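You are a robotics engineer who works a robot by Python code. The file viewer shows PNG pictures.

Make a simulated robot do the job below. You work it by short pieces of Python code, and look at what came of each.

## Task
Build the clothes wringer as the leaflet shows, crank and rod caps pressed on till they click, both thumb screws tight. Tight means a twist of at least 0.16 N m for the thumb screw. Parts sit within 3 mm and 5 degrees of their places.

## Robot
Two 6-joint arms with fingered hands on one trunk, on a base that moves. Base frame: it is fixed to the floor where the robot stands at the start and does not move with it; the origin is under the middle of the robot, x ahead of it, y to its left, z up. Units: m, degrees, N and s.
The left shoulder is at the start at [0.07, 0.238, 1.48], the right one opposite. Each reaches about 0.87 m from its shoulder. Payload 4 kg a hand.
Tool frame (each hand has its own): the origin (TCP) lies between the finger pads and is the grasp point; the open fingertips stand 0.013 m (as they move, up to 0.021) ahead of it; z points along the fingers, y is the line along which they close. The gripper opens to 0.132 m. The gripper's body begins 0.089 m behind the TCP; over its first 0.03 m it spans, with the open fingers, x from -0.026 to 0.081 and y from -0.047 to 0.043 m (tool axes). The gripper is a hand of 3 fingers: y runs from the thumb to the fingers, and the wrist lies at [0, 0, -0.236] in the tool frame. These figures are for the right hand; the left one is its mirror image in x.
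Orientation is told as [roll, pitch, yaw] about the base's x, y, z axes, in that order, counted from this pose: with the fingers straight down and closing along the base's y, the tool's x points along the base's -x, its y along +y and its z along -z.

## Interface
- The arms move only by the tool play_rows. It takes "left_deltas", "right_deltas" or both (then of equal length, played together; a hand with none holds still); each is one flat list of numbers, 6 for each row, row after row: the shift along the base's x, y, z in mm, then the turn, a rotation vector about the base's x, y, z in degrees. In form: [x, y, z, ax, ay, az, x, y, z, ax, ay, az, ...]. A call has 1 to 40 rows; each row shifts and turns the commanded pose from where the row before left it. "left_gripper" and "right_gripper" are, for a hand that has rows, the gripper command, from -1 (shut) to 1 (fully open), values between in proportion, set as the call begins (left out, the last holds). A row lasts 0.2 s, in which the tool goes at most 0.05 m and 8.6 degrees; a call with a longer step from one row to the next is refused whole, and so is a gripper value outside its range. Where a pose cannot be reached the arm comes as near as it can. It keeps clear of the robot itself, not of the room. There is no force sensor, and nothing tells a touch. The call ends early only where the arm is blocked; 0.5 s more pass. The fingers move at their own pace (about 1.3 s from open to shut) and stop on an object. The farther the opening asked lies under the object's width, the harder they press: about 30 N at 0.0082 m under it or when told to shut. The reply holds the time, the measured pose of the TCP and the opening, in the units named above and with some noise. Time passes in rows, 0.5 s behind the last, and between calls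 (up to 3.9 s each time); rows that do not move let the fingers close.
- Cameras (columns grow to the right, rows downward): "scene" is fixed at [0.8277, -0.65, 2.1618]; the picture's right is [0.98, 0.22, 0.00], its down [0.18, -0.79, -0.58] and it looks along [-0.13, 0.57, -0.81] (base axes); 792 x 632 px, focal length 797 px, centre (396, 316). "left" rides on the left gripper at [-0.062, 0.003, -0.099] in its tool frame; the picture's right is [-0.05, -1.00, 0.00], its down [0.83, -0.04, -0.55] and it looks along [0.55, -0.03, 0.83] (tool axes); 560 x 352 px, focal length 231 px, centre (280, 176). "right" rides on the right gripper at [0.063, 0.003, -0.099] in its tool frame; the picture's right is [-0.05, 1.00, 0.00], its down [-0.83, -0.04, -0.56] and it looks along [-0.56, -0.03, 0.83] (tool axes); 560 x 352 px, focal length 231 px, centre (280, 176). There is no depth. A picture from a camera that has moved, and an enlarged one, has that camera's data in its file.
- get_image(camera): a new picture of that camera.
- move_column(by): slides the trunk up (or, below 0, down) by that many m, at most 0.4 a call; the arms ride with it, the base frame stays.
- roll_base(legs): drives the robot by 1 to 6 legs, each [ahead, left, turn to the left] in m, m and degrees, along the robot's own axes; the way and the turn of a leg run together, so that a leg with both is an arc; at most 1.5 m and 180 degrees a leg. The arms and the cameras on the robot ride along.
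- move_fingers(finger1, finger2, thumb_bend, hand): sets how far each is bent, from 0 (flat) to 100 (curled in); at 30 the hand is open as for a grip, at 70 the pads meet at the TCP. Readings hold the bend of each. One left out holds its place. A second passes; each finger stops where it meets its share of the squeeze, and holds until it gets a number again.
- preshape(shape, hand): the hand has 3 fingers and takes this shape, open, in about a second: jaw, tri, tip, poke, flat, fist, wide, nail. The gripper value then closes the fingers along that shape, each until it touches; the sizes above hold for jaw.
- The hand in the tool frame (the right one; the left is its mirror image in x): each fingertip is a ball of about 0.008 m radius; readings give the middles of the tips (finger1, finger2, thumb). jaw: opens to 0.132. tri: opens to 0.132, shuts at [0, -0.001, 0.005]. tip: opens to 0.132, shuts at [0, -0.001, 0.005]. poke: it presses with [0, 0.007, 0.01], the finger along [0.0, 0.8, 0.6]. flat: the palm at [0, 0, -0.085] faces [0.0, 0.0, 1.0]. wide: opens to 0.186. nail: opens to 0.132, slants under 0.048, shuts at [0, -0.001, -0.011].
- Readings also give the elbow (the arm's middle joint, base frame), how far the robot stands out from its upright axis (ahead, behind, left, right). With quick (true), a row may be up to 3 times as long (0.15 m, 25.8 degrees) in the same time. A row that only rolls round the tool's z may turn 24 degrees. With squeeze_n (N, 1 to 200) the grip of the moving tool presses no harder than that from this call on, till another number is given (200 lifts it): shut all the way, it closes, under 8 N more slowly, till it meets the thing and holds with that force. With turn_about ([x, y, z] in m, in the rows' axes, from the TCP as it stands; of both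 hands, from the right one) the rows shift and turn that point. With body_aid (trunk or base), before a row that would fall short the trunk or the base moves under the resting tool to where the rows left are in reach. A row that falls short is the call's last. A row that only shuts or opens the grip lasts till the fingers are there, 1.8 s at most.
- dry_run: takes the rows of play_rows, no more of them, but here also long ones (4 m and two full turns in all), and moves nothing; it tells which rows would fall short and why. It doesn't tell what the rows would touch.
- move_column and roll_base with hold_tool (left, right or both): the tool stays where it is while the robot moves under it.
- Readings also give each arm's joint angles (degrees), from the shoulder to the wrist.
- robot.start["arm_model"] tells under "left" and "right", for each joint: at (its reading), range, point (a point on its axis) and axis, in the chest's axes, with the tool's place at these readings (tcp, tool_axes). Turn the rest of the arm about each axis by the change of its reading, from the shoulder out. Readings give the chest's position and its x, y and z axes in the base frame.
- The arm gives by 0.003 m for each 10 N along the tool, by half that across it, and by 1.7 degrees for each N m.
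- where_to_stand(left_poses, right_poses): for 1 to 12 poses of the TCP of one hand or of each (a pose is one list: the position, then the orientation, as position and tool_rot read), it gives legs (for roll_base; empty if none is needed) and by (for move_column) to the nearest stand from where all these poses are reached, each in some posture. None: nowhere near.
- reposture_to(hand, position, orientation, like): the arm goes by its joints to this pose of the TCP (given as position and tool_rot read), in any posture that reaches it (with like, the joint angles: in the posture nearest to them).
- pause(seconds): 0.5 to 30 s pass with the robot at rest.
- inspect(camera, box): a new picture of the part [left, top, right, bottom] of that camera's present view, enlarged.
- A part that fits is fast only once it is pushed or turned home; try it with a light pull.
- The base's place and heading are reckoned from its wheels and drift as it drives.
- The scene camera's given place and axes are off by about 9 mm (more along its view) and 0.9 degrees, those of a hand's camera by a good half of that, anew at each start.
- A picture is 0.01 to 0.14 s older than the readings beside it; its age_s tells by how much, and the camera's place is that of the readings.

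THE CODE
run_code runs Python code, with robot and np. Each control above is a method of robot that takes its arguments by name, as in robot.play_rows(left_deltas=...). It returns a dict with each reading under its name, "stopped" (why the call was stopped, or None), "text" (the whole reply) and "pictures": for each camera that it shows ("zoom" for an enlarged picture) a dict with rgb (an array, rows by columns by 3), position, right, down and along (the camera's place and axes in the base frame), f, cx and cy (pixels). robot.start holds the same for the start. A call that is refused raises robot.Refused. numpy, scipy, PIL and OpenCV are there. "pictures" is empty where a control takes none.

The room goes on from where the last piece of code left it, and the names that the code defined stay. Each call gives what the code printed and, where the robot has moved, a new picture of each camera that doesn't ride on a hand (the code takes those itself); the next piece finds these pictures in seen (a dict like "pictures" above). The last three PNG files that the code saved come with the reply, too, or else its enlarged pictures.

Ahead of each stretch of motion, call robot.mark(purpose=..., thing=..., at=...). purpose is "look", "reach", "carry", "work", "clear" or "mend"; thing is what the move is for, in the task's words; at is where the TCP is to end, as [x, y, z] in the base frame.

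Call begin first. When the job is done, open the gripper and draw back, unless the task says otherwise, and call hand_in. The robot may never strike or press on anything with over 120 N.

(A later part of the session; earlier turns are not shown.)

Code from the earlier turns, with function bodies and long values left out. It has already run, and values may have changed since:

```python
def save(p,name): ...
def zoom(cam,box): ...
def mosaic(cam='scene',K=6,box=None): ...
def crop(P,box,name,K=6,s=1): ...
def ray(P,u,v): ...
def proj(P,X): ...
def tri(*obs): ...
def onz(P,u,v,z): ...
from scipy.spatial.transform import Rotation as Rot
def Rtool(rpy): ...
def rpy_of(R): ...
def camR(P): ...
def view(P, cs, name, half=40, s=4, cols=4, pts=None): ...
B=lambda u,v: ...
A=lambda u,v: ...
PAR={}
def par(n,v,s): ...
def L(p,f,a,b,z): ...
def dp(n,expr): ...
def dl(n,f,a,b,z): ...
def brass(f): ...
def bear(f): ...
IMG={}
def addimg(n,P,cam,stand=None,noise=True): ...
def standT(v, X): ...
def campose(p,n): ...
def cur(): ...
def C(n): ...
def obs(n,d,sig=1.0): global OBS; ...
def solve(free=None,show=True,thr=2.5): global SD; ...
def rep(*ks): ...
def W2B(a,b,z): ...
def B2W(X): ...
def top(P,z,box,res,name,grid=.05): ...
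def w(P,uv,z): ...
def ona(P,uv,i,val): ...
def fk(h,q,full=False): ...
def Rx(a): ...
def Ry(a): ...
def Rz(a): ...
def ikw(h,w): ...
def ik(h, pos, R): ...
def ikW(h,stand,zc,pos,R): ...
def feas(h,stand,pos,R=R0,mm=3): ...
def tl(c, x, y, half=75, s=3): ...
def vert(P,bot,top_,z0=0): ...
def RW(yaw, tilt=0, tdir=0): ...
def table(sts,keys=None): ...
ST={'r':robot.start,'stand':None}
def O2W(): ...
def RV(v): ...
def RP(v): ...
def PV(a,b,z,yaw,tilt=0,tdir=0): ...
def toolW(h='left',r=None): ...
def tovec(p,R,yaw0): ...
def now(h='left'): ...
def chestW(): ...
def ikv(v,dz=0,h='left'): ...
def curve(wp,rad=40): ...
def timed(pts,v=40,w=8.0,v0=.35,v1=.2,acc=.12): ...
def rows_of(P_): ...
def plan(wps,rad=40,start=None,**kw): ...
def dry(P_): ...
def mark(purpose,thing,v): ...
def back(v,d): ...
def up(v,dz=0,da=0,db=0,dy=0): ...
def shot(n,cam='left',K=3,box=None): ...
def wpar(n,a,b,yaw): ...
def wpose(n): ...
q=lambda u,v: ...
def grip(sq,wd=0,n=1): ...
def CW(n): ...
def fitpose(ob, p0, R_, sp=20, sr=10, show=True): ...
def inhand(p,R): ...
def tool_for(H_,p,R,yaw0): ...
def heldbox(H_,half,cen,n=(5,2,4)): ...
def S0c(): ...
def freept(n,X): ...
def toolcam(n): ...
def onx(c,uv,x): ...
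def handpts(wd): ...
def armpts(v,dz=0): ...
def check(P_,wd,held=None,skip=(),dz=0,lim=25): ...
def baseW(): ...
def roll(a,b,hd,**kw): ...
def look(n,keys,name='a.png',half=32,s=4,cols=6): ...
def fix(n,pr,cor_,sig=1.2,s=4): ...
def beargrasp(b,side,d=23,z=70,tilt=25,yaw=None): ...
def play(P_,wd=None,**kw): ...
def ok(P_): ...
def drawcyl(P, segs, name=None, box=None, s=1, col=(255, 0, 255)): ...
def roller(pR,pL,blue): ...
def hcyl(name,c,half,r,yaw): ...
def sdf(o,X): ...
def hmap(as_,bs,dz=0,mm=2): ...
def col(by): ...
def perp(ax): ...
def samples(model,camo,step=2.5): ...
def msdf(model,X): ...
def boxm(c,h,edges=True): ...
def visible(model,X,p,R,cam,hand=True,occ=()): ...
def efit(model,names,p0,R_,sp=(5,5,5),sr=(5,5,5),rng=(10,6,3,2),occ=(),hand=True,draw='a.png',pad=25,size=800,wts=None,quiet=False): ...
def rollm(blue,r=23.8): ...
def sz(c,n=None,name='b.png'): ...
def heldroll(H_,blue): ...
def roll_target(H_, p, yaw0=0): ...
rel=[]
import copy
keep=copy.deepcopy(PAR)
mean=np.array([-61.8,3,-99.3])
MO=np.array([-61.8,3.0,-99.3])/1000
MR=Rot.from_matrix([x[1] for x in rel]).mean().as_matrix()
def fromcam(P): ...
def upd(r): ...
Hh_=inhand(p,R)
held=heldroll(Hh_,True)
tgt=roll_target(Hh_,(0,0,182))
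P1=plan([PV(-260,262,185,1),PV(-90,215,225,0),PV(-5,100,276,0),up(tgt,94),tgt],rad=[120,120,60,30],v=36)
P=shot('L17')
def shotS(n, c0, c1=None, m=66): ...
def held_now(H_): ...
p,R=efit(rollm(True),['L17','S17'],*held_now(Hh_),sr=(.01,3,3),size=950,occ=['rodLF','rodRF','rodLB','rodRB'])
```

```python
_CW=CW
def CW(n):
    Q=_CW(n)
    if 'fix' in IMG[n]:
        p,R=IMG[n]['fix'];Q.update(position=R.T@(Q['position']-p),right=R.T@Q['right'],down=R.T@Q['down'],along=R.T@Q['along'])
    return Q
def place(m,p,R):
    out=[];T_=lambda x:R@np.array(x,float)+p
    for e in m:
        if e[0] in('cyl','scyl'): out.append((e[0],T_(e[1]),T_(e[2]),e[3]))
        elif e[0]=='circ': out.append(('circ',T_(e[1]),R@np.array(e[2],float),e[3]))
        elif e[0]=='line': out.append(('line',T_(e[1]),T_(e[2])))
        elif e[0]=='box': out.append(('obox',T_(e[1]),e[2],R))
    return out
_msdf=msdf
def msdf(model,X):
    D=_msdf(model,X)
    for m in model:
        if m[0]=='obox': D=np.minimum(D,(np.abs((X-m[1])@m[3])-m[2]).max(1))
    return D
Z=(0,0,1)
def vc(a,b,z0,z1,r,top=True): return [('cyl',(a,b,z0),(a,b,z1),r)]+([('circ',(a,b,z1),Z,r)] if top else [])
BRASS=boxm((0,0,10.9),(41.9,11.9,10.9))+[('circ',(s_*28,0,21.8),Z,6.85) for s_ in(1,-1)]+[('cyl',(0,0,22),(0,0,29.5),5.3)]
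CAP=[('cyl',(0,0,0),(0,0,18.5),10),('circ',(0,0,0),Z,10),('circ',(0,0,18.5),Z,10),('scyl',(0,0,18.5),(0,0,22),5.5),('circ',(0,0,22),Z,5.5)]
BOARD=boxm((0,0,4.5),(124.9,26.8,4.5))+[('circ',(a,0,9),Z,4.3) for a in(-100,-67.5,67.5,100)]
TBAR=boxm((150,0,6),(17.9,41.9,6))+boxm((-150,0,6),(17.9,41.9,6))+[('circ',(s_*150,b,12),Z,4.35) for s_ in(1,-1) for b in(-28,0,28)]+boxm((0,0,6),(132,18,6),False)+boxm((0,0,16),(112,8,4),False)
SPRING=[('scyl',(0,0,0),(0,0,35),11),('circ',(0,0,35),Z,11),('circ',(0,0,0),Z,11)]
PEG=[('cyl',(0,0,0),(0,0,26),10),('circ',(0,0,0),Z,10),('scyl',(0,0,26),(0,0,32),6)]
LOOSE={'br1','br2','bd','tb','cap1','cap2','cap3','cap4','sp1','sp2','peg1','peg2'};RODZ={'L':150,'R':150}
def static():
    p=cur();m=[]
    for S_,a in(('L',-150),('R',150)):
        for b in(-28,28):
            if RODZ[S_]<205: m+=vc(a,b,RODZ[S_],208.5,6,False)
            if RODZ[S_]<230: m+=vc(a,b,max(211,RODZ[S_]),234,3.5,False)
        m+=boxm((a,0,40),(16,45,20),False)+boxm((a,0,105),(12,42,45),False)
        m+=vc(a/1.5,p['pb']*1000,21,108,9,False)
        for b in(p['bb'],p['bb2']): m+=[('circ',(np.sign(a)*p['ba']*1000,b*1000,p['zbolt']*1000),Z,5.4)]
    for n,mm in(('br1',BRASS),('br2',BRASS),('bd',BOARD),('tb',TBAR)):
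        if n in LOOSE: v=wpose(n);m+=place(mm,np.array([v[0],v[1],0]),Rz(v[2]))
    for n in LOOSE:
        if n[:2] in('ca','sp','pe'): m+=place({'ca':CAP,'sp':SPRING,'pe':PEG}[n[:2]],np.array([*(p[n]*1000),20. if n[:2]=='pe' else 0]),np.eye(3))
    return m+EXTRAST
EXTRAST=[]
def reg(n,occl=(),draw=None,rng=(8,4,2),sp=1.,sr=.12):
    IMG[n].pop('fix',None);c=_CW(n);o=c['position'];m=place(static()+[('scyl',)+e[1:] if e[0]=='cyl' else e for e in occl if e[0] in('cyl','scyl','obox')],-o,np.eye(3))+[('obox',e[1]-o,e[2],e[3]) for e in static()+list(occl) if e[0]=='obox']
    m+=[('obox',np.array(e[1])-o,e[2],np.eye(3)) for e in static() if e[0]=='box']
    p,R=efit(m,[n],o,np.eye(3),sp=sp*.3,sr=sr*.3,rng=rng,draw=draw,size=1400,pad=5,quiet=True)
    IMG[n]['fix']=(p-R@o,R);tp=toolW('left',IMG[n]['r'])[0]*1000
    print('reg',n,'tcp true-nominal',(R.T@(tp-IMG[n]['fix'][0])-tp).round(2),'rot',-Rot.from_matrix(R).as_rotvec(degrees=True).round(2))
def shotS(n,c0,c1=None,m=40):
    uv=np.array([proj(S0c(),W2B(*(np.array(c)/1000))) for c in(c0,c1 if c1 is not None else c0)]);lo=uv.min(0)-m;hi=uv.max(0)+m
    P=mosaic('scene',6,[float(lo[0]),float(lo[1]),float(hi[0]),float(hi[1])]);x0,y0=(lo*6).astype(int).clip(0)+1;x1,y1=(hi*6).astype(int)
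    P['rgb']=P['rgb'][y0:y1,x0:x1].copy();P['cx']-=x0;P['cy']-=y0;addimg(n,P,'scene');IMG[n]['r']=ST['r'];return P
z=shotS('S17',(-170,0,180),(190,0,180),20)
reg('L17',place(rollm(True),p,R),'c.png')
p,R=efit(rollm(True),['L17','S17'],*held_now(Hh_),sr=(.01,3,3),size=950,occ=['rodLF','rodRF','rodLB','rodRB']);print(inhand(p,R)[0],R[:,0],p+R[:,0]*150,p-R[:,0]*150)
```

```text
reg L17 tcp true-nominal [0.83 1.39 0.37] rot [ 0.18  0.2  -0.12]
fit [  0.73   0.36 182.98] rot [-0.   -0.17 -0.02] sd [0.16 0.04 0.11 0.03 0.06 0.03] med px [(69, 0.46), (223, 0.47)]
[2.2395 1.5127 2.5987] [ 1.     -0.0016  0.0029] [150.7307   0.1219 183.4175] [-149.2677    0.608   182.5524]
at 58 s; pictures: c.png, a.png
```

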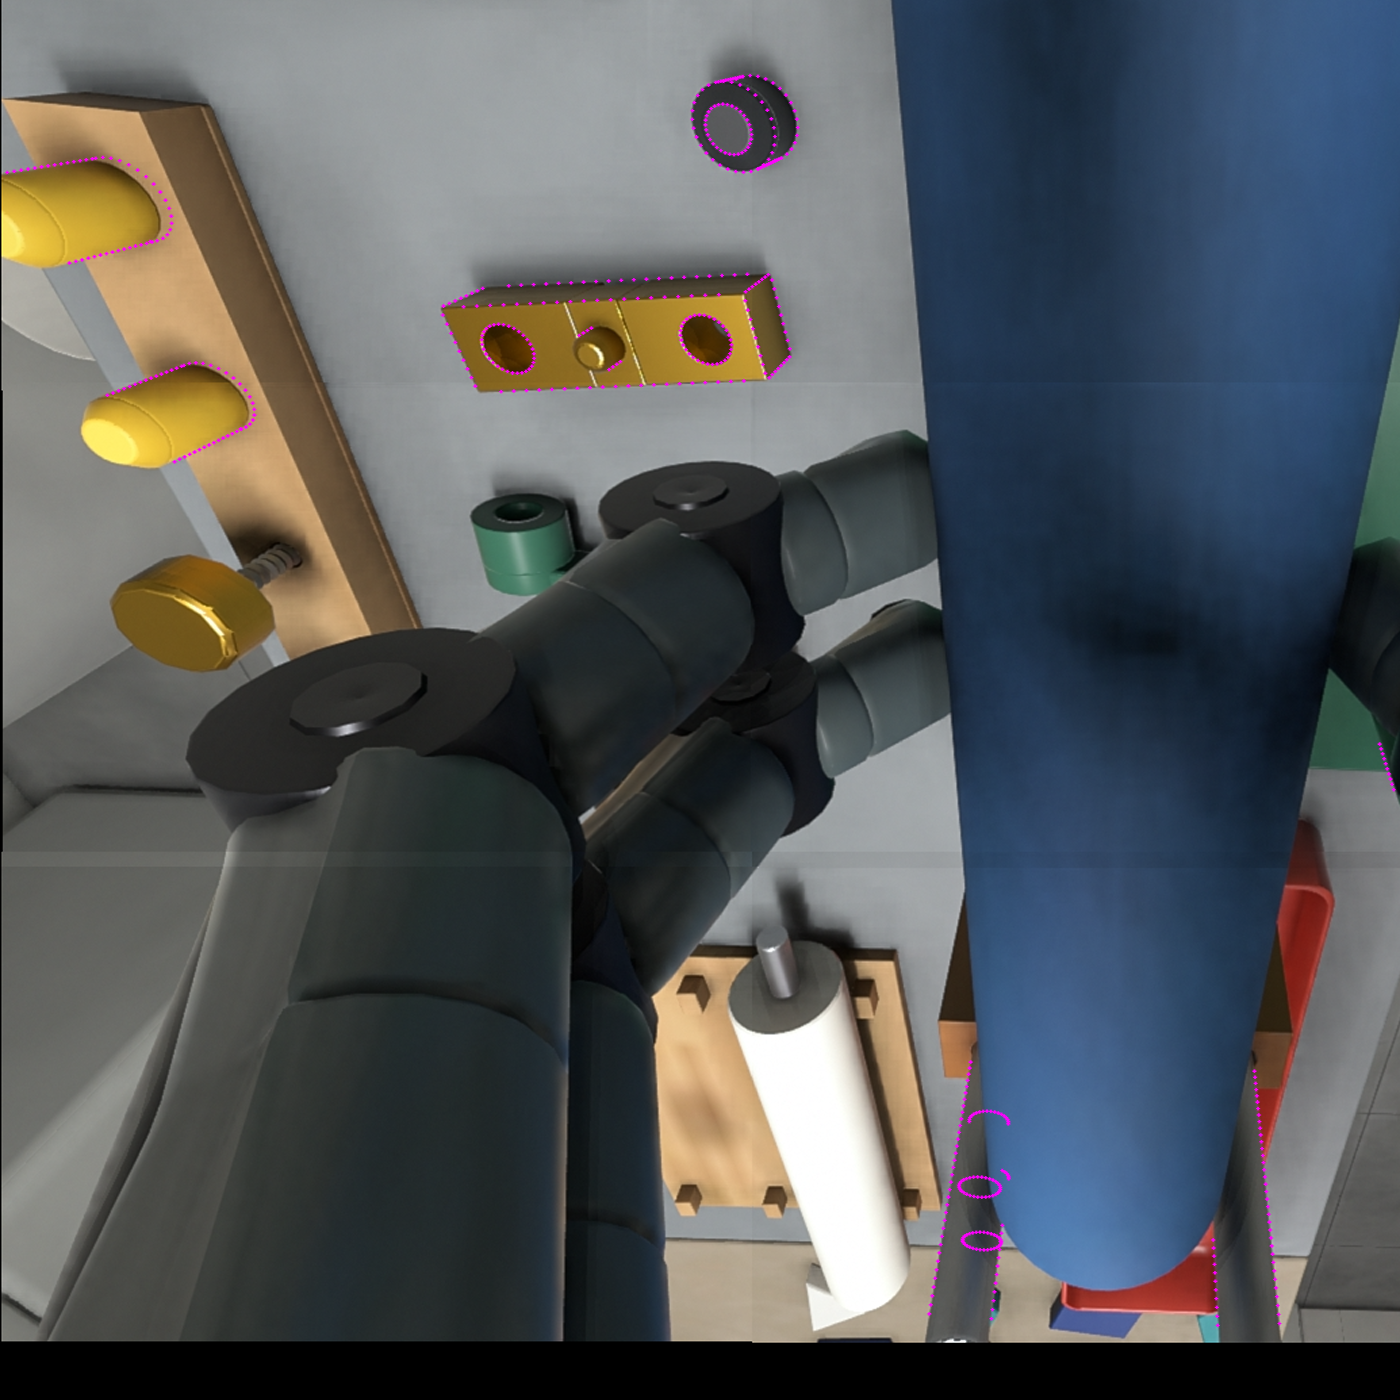

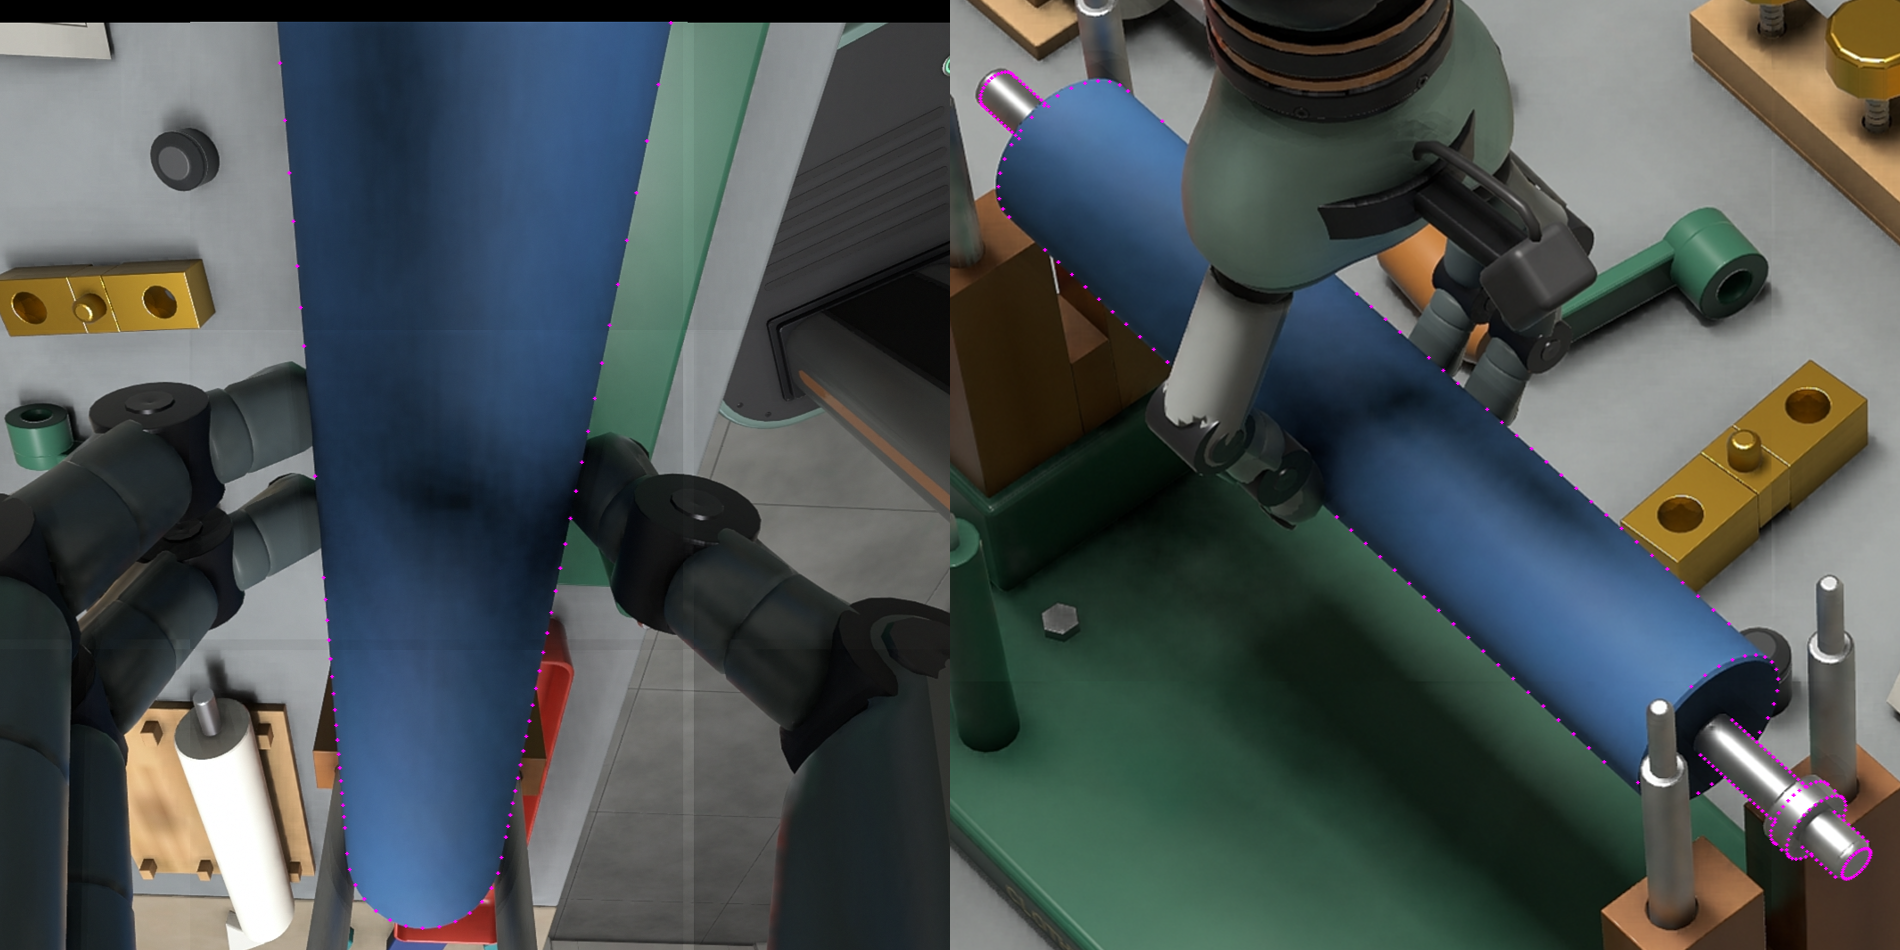

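```python
Hh_=inhand(p,R);t1=roll_target(Hh_,(0,0,165));t2=roll_target(Hh_,(0,0,145));t3=roll_target(Hh_,(0,0,96.3))
P1=np.vstack([plan([t1],v=10,v1=.6),plan([t2],start=t1,v=6,v0=1,v1=1)[1:],plan([t3],start=t2,v=14,v0=.5,v1=.15)[1:]]);check(P1,44)
if ok(P1):
    mark('carry','blue roller',t3);r=play(P1)
    P=shot('L18');z=shotS('S18',(-170,0,100),(190,0,100),20)
    reg('L18',place(rollm(True),*held_now(Hh_)))
    p,R=efit(rollm(True),['L18','S18'],*held_now(Hh_),sr=(.01,3,3),size=950,occ=['rodLF','rodRF','bL','bR']);print(inhand(p,R)[0],R[:,0],p+R[:,0]*150,p-R[:,0]*150)
```

```text
rows 13 clear {} | joint margin 27.7 at 0 [-18.  38. 109.  36. -87.  72.] q7 [72, 67, 62]
at [  0.2   0.2 101.1  -0.1   0.6  -0.1] err [-2.1  1.7  2.2 -0.2  0.1 -0.1] grip 0.0426 t 60.7 zc 1.4943
reg L18 tcp true-nominal [ 1.53 -1.32  0.89] rot [ 0.38  0.21 -0.25]
fit [ 0.02 -0.79 99.83] rot [-0.   -0.13 -0.04] sd [0.19 0.05 0.16 0.03 0.07 0.04] med px [(60, 0.47), (135, 0.4)]
[ 0.1219 -1.0314  1.2937] [ 1.     -0.0042  0.0008] [150.0233  -1.4267  99.9523] [-149.9739   -0.1536   99.7092]
at 61 s; pictures: scene, a.png
```

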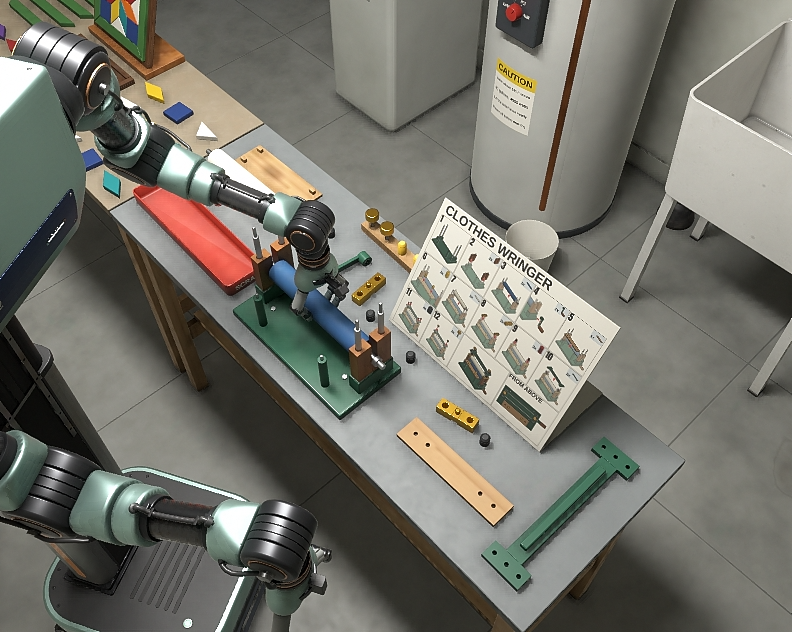

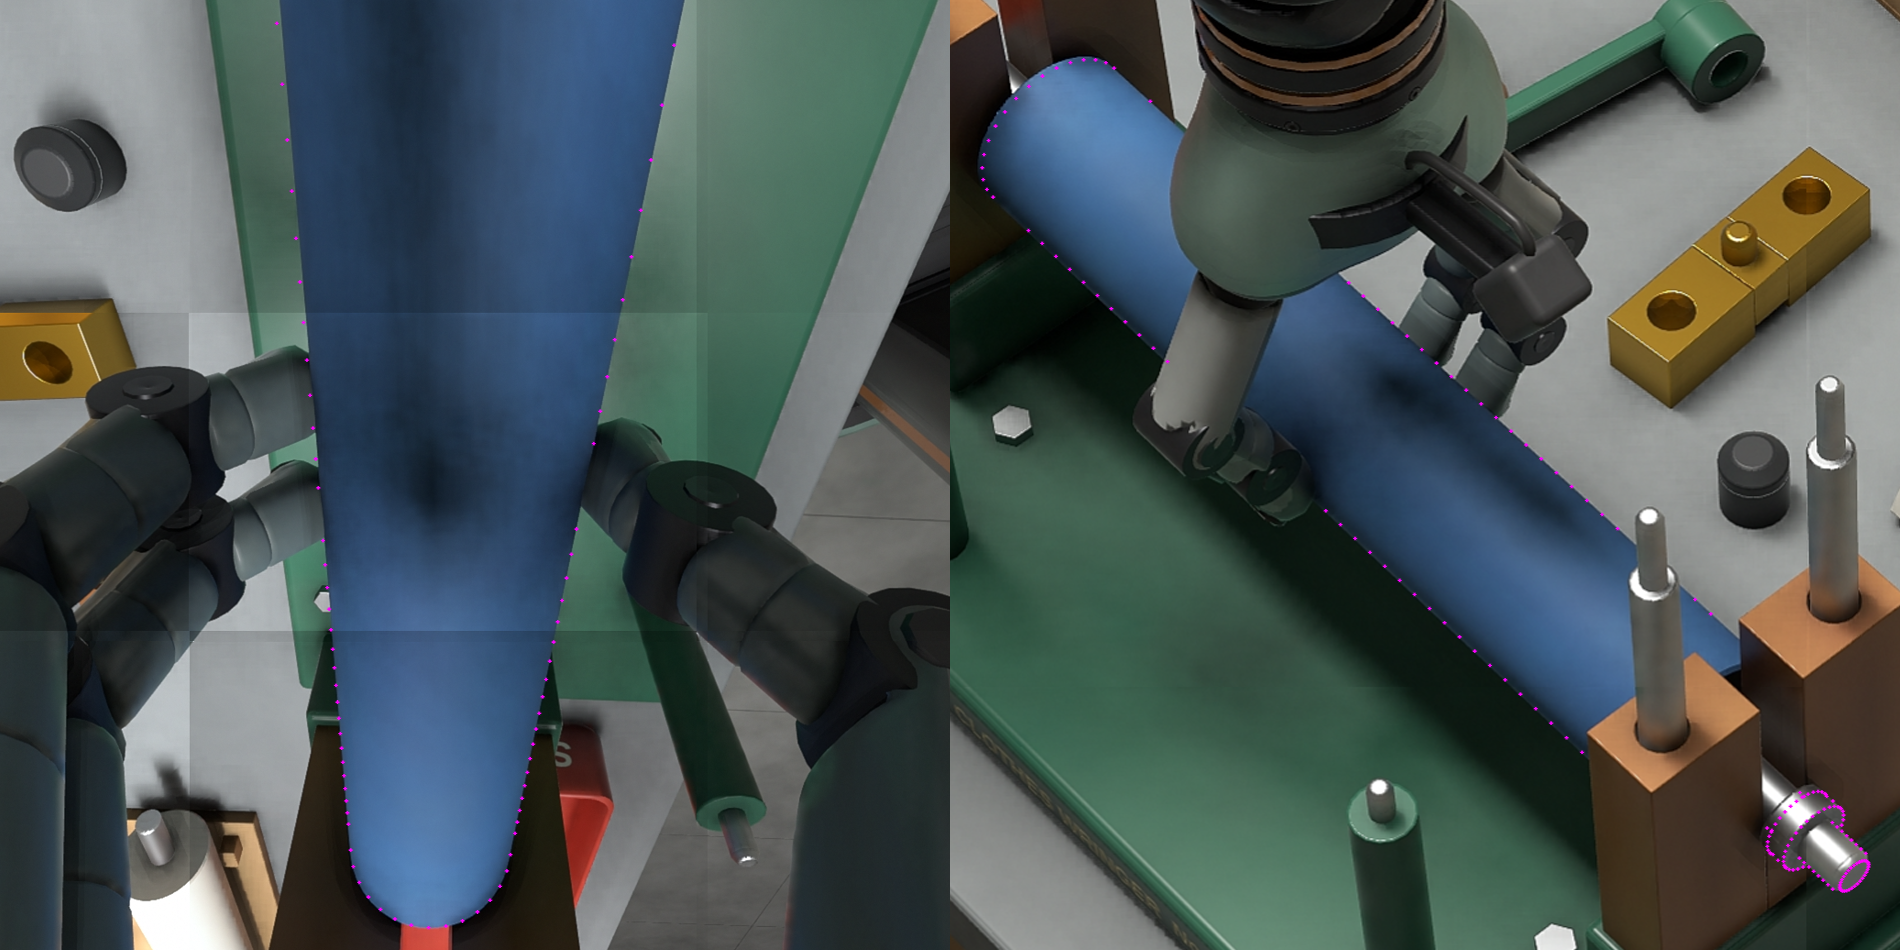

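```python
SC=C('M1');qq=lambda u,v:np.array((1440+(u+.5)/2-.5,1230+(v+.5)/2-.5))
print(vert(SC,qq(702,637),qq(686,523)),vert(SC,qq(748,590),qq(731,477)))
s13=CW('S13')
def onpl(c,uv,i,val):
    o,d=ray(c,*uv);return (o+d*(val-o[i])/d[i]).round(1)
print(onpl(s13,(134,162),0,-138.2),onpl(s13,(165,140),0,-138.2),onpl(s13,(144,219),0,-138.2),onpl(s13,(174,198),0,-138.2))
def crankm(L=63,hr=12,ha=25.5,hb=76):
    # origin at the hub's open face, x out of the hole's mouth (towards the shaft), -y along the arm
    return [('cyl',(0,0,0),(-23,0,0),hr),('circ',(0,0,0),(1,0,0),hr),('circ',(0,0,0),(1,0,0),6.3),('circ',(-23.3,0,0),(1,0,0),hr)]+boxm((-20.5,-L/2-3,0),(3.3,L/2+3,7),False)+[('cyl',(-ha-4,-L,0),(-hb+3,-L,0),12),('circ',(-hb+2,-L,0),(1,0,0),11.5)]
m1=CW('M1');l1=CW('L1');l2=CW('L2');l7=CW('L7');l10=CW('L10')
print('hole',B2W(cur()['crank_h'])*1000)
for nm,uv in dict(arm_end_top=(1163,768),arm_end_top2=(1146,748),arm_end_bot=(1167,822),hubback=(1484,553)).items(): print(nm,[onpl(m1,qq(*uv),2,z) for z in(5,19,24)])
p,R=efit(crankm(),['M1','L7','L10','L1'],B2W(cur()['crank_h'])*1000,Rz(-7),sp=(3,3,3),sr=(1,1,5),rng=(14,8,4,2),size=480,hand=False)
```

```text
(array([-204.1,   96.5,    0. ]), np.float64(32.3), np.float64(0.3), 'mm/px', np.float64(0.3742)) (array([-207.3,  110.1,    0. ]), np.float64(32.0), np.float64(0.6), 'mm/px', np.float64(0.3756))
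[-138.2   -7.2   92.4] [-138.2    6.4   93.1] [-138.2   -7.5   61.3] [-138.2    5.8   61.8]
hole [-82.5746 195.8991  12.6109]
arm_end_top [array([-118. ,  136.8,    5. ]), array([-108.6,  129.8,   19. ]), array([-105.3,  127.4,   24. ])]
arm_end_top2 [array([-123.8,  137.6,    5. ]), array([-114.4,  130.6,   19. ]), array([-111. ,  128.1,   24. ])]
arm_end_bot [array([-107.7,  129. ,    5. ]), array([-98.4, 122.1,  19. ]), array([-95.1, 119.7,  24. ])]
hubback [array([-117.1,  215. ,    5. ]), array([-107.7,  207.2,   19. ]), array([-104.4,  204.5,   24. ])]
fit [-82.36 194.95  13.61] rot [ 4.64 -2.18  3.09] sd [0.12 0.13 0.18 0.54 0.54 0.17] med px [(113, 1.08), (113, 0.86), (120, 1.1), (57, 0.95)]
at 61 s; pictures: a.png
```

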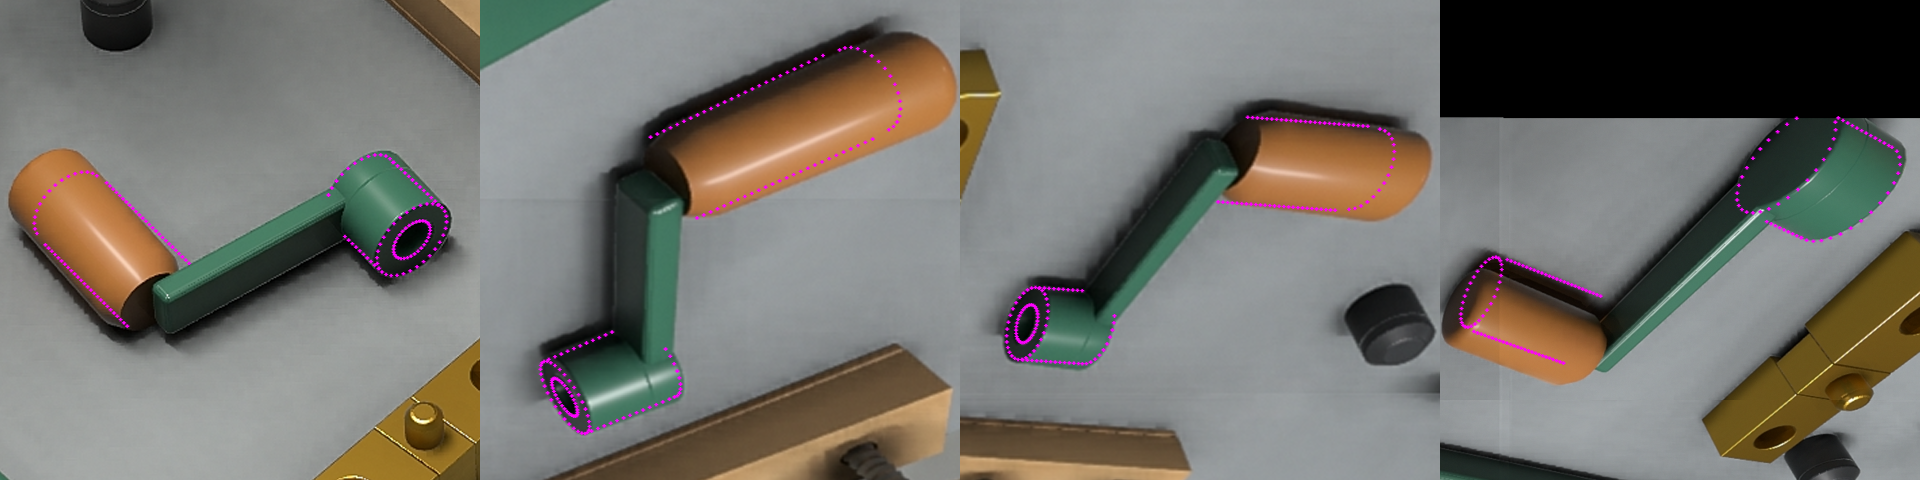

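```python
def tocr(X): return (Rz(-7).T@(X-np.array([-82.6,195.9,0]))).round(1)
print([tocr(onpl(c,uv,2,12.5)) for c,uv in((l1,(1066,226)),(l2,(1121,294)),(m1,qq(1138,773)),(m1,qq(985,603)),(l7,(1429,335)),(l10,(1342,220)))])
def crankm(L=66,hr=12.3,hb=78,r1=12,r2=12):
    return [('cyl',(0,0,0),(-23,0,0),hr),('circ',(-.3,0,0),(1,0,0),hr),('circ',(0,0,0),(1,0,0),6.3),('circ',(-23.5,0,0),(1,0,0),hr)]+boxm((-20.7,-L/2-2,0),(3,L/2+2,7),False)+[('cyl',(-30,-L,0),(-50,-L,0),r1),('cyl',(-50,-L,0),(-hb+4,-L,0),r2),('circ',(-hb+2,-L,0),(1,0,0),r2-.6)]
for L_ in(64,66,68):
    p,R=efit(crankm(L_),['M1','L7','L10','L1'],(-82.6,195.9,12.4),Rz(-7),sp=(3,3,.3),sr=(.2,.2,5),rng=(12,8,4,2),size=480,hand=False,draw='a.png' if L_==66 else None)
```

```text
[array([-76. , -69.2,  12.5]), array([-76.5, -70.1,  12.5]), array([-24.2, -70.5,  12.5]), array([-75.1, -71.1,  12.5]), array([-25.8, -70.1,  12.5]), array([-30. , -68.7,  12.5])]
fit [-82.39 195.15  13.32] rot [ 4.94 -1.56  2.14] sd [0.11 0.1  0.15 0.42 0.42 0.15] med px [(124, 1.16), (126, 0.73), (130, 0.98), (65, 0.78)]
fit [-82.7  196.1   12.77] rot [ 5.24 -1.01  1.25] sd [0.09 0.08 0.14 0.32 0.34 0.14] med px [(141, 0.9), (120, 0.55), (121, 0.83), (72, 0.43)]
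fit [-82.54 195.02  13.08] rot [ 0.19 -0.16  0.68] sd [0.1  0.09 0.15 0.3  0.32 0.11] med px [(139, 0.86), (130, 0.52), (146, 0.6), (66, 0.34)]
at 61 s; pictures: a.png
```

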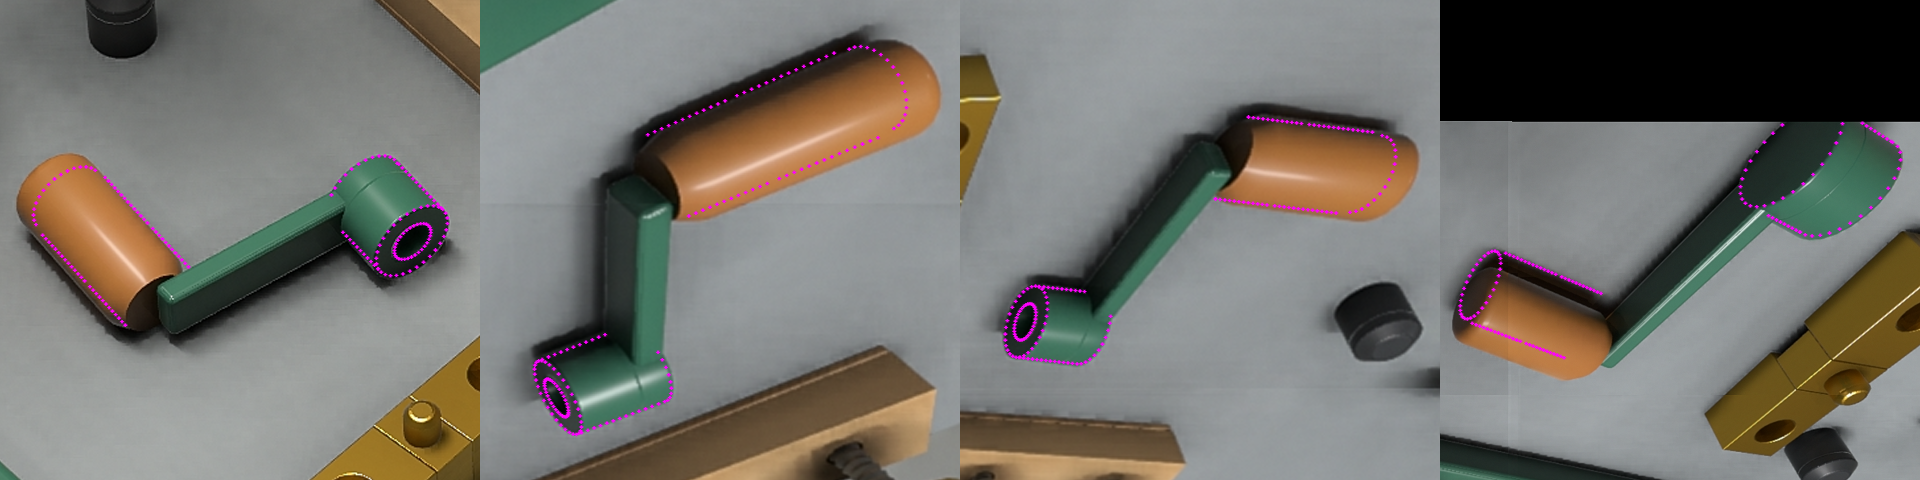

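```python
CR=crankm(70,12.3,78,12.5,12.5)
pc,Rc_=efit(CR,['M1','L7','L10','L1'],(-82.6,195.9,12.5),Rz(-7),sp=(3,3,.3),sr=(.2,.2,5),rng=(6,4,2),hand=False,draw=None)
hcyl('blue',(0,0,98.3),134,24,0);hcyl('blueshaft',(0,0,98.3),190,6,0);EXTRAST[:]=[('scyl',(-134,0,98.3),(134,0,98.3),24)]
yc=np.degrees(np.arctan2(Rc_[1,0],Rc_[0,0]));gp=pc+Rc_@[-43,-70,0];g=PV(gp[0],gp[1],16.3,yc-180);pre=up(g,45);print(g,ikv(g),ikv(pre))
hcyl('crank',pc+Rc_@[-51,-70,0],27,12.5,yc);hcyl('hub',pc+Rc_@[-12,0,0],12,12.3,yc)
n0=now();e=up(n0,58)
P1=np.vstack([[n0],plan([e],v=30,v1=.6)]);check(P1,62)
P2=plan([PV(-15,70,170,-75),PV(-100,140,135,-160),pre],start=e,rad=[60,60]);check(P2,50);print([None if q is None else round(q[5]) for q,m in map(ikv,P2)])
check(plan([g],start=pre),46)
```

```text
fit [-82.42 195.09  13.36] rot [ 0.22 -0.6  -0.42] sd [0.09 0.11 0.13 0.37 0.37 0.1 ] med px [(166, 0.98), (165, 0.57), (161, 0.8), (90, 0.95)]
[-134.0982  131.2366   16.3    -187.4251    0.        0.    ] (array([  -5.4606,   37.4749,   48.8508,   48.6963,  -53.6002, -156.9544]), np.float64(20.073843927896576)) (array([ -14.3531,   43.7773,   64.2904,   52.0313,  -58.0753, -147.848 ]), np.float64(35.51342540531343))
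rows 5 clear {'blue': (6, 1.3, 24), 'blueshaft': (24, 1.3, 24)} | joint margin 30.1 at 5 [-18.  35. 105.  32. -85.  69.] q7 [62, 65, 69]
rows 27 clear {} | joint margin 28.0 at 20 [-19.  52.  82.  54. -67. -94.] q7 [69, -39, -148]
[69, 65, 59, 52, 44, 36, 28, 20, 11, 3, -5, -14, -22, -31, -39, -48, -57, -66, -75, -85, -94, -104, -114, -124, -132, -139, -145, -148]
rows 3 clear {'crank': (10, 3.0, 24), 'table': (3, 3.0, 0), 'hub': (22, 3.0, 26)} | joint margin 20.1 at 3 [  -5.   37.   49.   49.  -54. -157.] q7 [-148, -155, -157]
at 61 s; pictures: none, as the robot has not moved
```

```python
if ok(P1):
    mark('clear','blue roller',e);r=play(P1,wd=62)
P2=plan([PV(-15,70,170,-75),PV(-100,140,135,-160),pre],rad=[60,60],w=8.4)
if ok(P2):
    mark('reach','crank',pre);r=play(P2,wd=46)
P=shot('L19');save(P,'c.png');z=shotS('S19',(-170,130,20),(190,0,100),25)
reg('L19')
pc,Rc_=efit(CR,['M1','L19','L10','L7'],pc,Rc_,sp=(3,3,.3),sr=(.2,.2,5),rng=(10,6,4,2),size=480)
pb,Rb=efit(rollm(True),['S19'],(0,0,98.3),np.eye(3),sp=(3,3,.01),sr=(.01,.01,1),size=900,draw='b.png',occ=['rodLF','rodRF','bL','bR'])
```

```text
at [  1.6   0.3 157.9  -0.    0.7  -0.2] err [ 1.4  0.1 -1.3  0.   0.  -0.1] grip 0.0615 t 63.5 zc 1.4942
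at [-135.7  132.8   59.3 -187.5    0.4    0.3] err [-1.6  1.5 -2.  -0.   0.4  0.3] grip 0.0445 t 69.1 zc 1.4942
reg L19 tcp true-nominal [ 0.24 -0.94  1.13] rot [ 0.16  0.02 -0.12]
fit [-82.75 195.65  12.85] rot [0.6  0.55 0.1 ] sd [0.07 0.1  0.14 0.43 0.41 0.11] med px [(152, 0.65), (57, 0.53), (160, 0.77), (167, 0.57)]
fit [-0.73  0.06 98.3 ] rot [-0.   -0.   -0.16] sd [0.13 0.11 0.03 0.03 0.03 0.05] med px [(138, 0.45)]
at 69 s; pictures: scene, c.png, a.png, b.png
```

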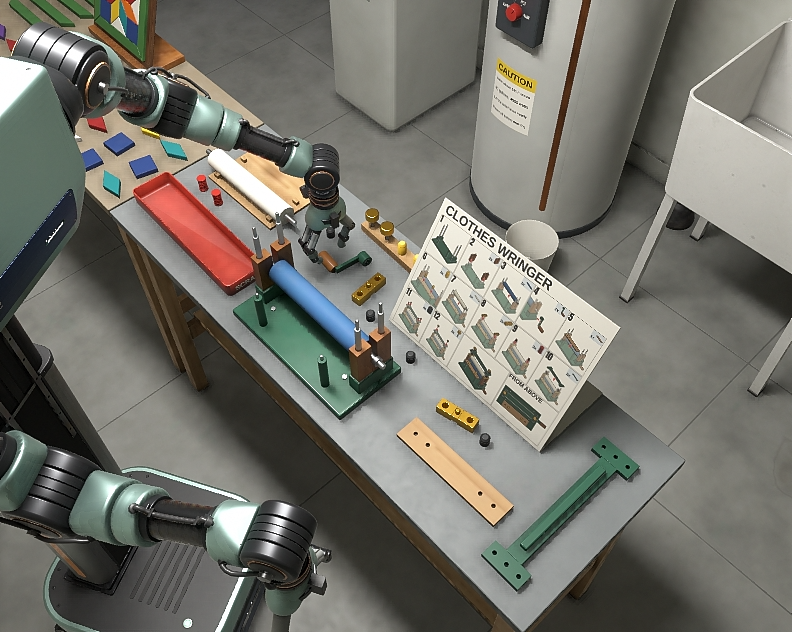

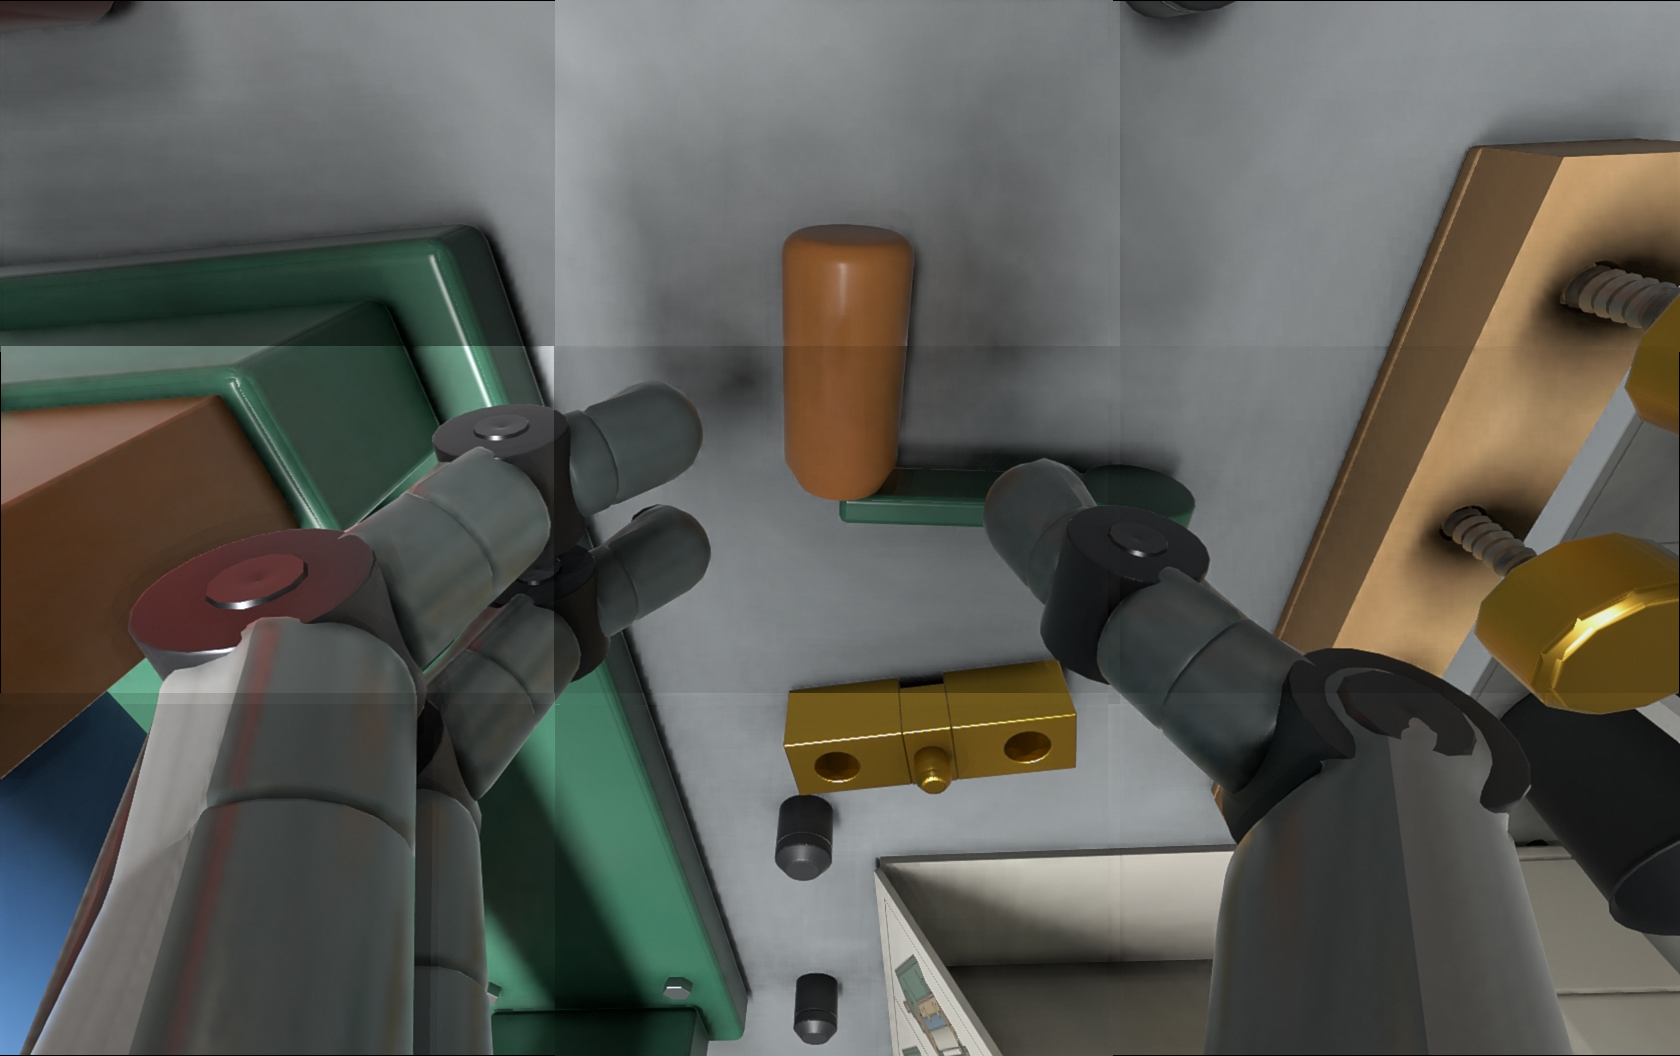

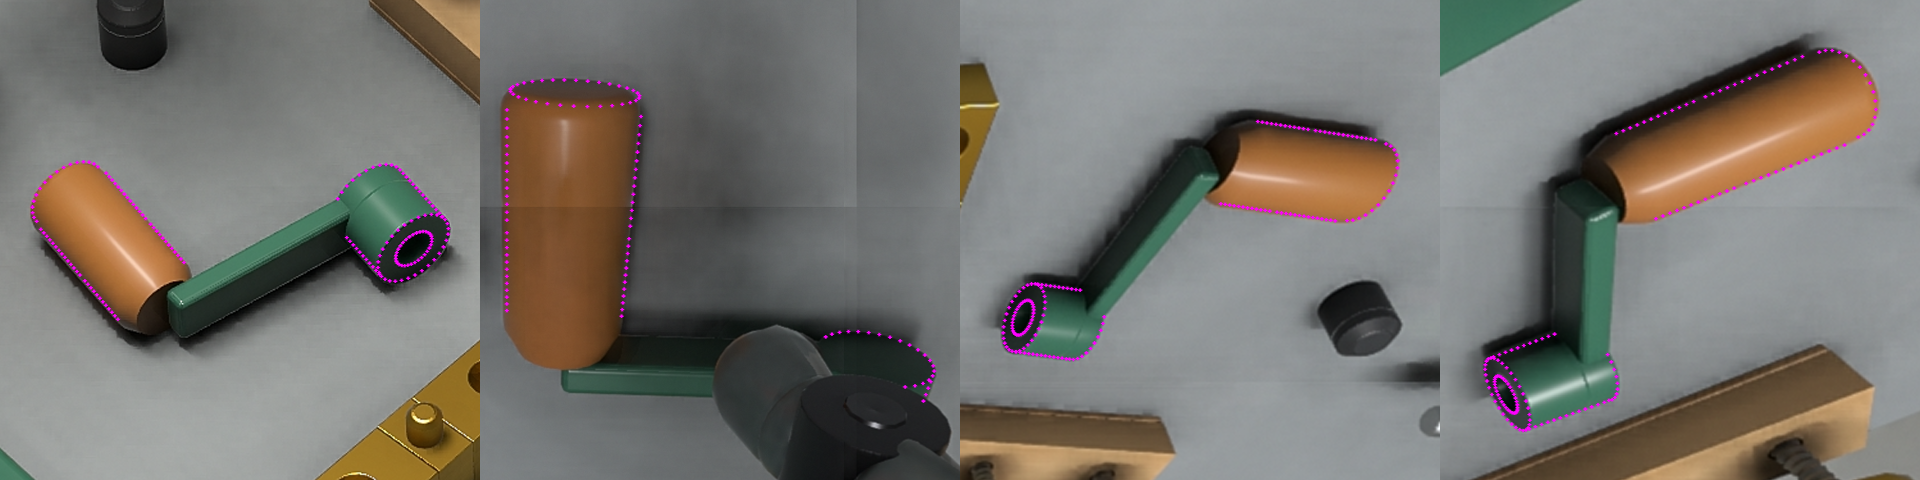

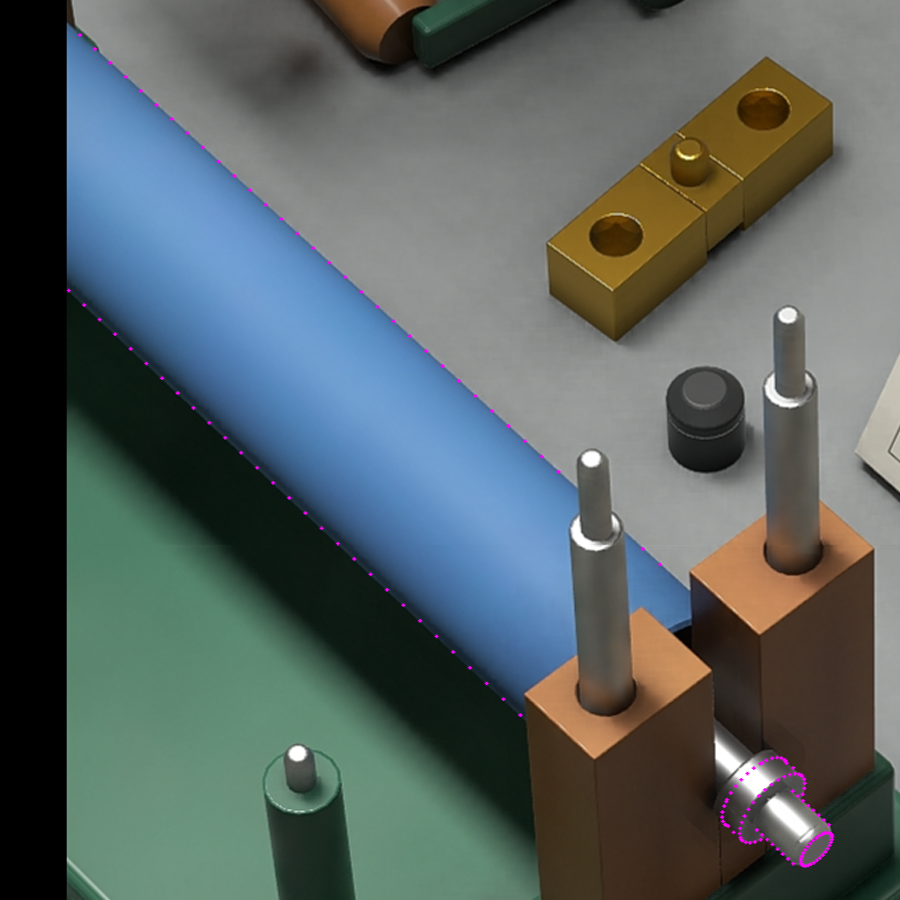

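```python
_reg=reg
def reg(n,*a,**k):
    if 'r0' in IMG[n]: 
        same=IMG[n]['r'] is ST['r'];IMG[n]['r']=IMG[n]['r0']
        if same: ST['r']=IMG[n]['r']
    _reg(n,*a,**k);r0=IMG[n]['r0']=IMG[n]['r'];p,R=IMG[n]['fix'];tp,tR=toolW('left',r0);Rw,tw=O2W()
    r1=dict(r0,left_position=list(Rw.T@(R.T@(tp*1000-p)/1000-tw)),left_tool_rot=list(rpy_of(Rw.T@R.T@tR)))
    for m in IMG.values():
        if m.get('r') is r0: m['r']=r1
    if ST['r'] is r0: ST['r']=r1
reg('L19');CR=crankm(70,12.3,78,13,13)
yc=np.degrees(np.arctan2(Rc_[1,0],Rc_[0,0]));gp=pc+Rz(yc)@[-45,-70,0];g=PV(gp[0],gp[1],17,yc-180);print(g,now())
P1=plan([up(g,25),g],rad=20,v=16)
if ok(P1):
    mark('reach','crank',g);r=play(P1);r=grip(30)
    P=shot('L20');z=sz((-120,150,20),'S20',None);reg('L20')
    p,R=efit(CR,['L20','S20'],pc,Rc_,sr=(3,2,3),size=800);Hh_=inhand(p,R);print(Hh_[0])
```

```text
reg L19 tcp true-nominal [ 0.24 -0.94  1.13] rot [ 0.16  0.02 -0.12]
[-136.3049  131.9633   17.     -187.3266    0.        0.    ] [-135.4918  131.8173   60.3964 -187.5927    0.4076    0.1165]
at [-135.5  131.3   18.3 -187.    -0.3    0.1] err [ 0.8 -0.7  1.3  0.3 -0.3  0.1] grip 0.0445 t 70.7 zc 1.4942
grip 0.0196 [64.0, 64.0, 64.0] [[-0.0118, 0.0179, 0.0049], [0.012, 0.0179, 0.0045], [0.0002, -0.0173, 0.0039]] t 72.4 [-136.7  130.9   18.3 -187.    -0.4    0.1]
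reg L20 tcp true-nominal [-1.61  0.33  2.57] rot [ 0.01  0.98 -0.02]
fit [-83.68 195.74  12.44] rot [2.16 1.54 0.66] sd [0.13 0.16 0.22 0.62 0.68 0.14] med px [(44, 0.49), (118, 0.84)]
[ 46.4807 -70.6561   7.6755]
at 72 s; pictures: scene, a.png
```

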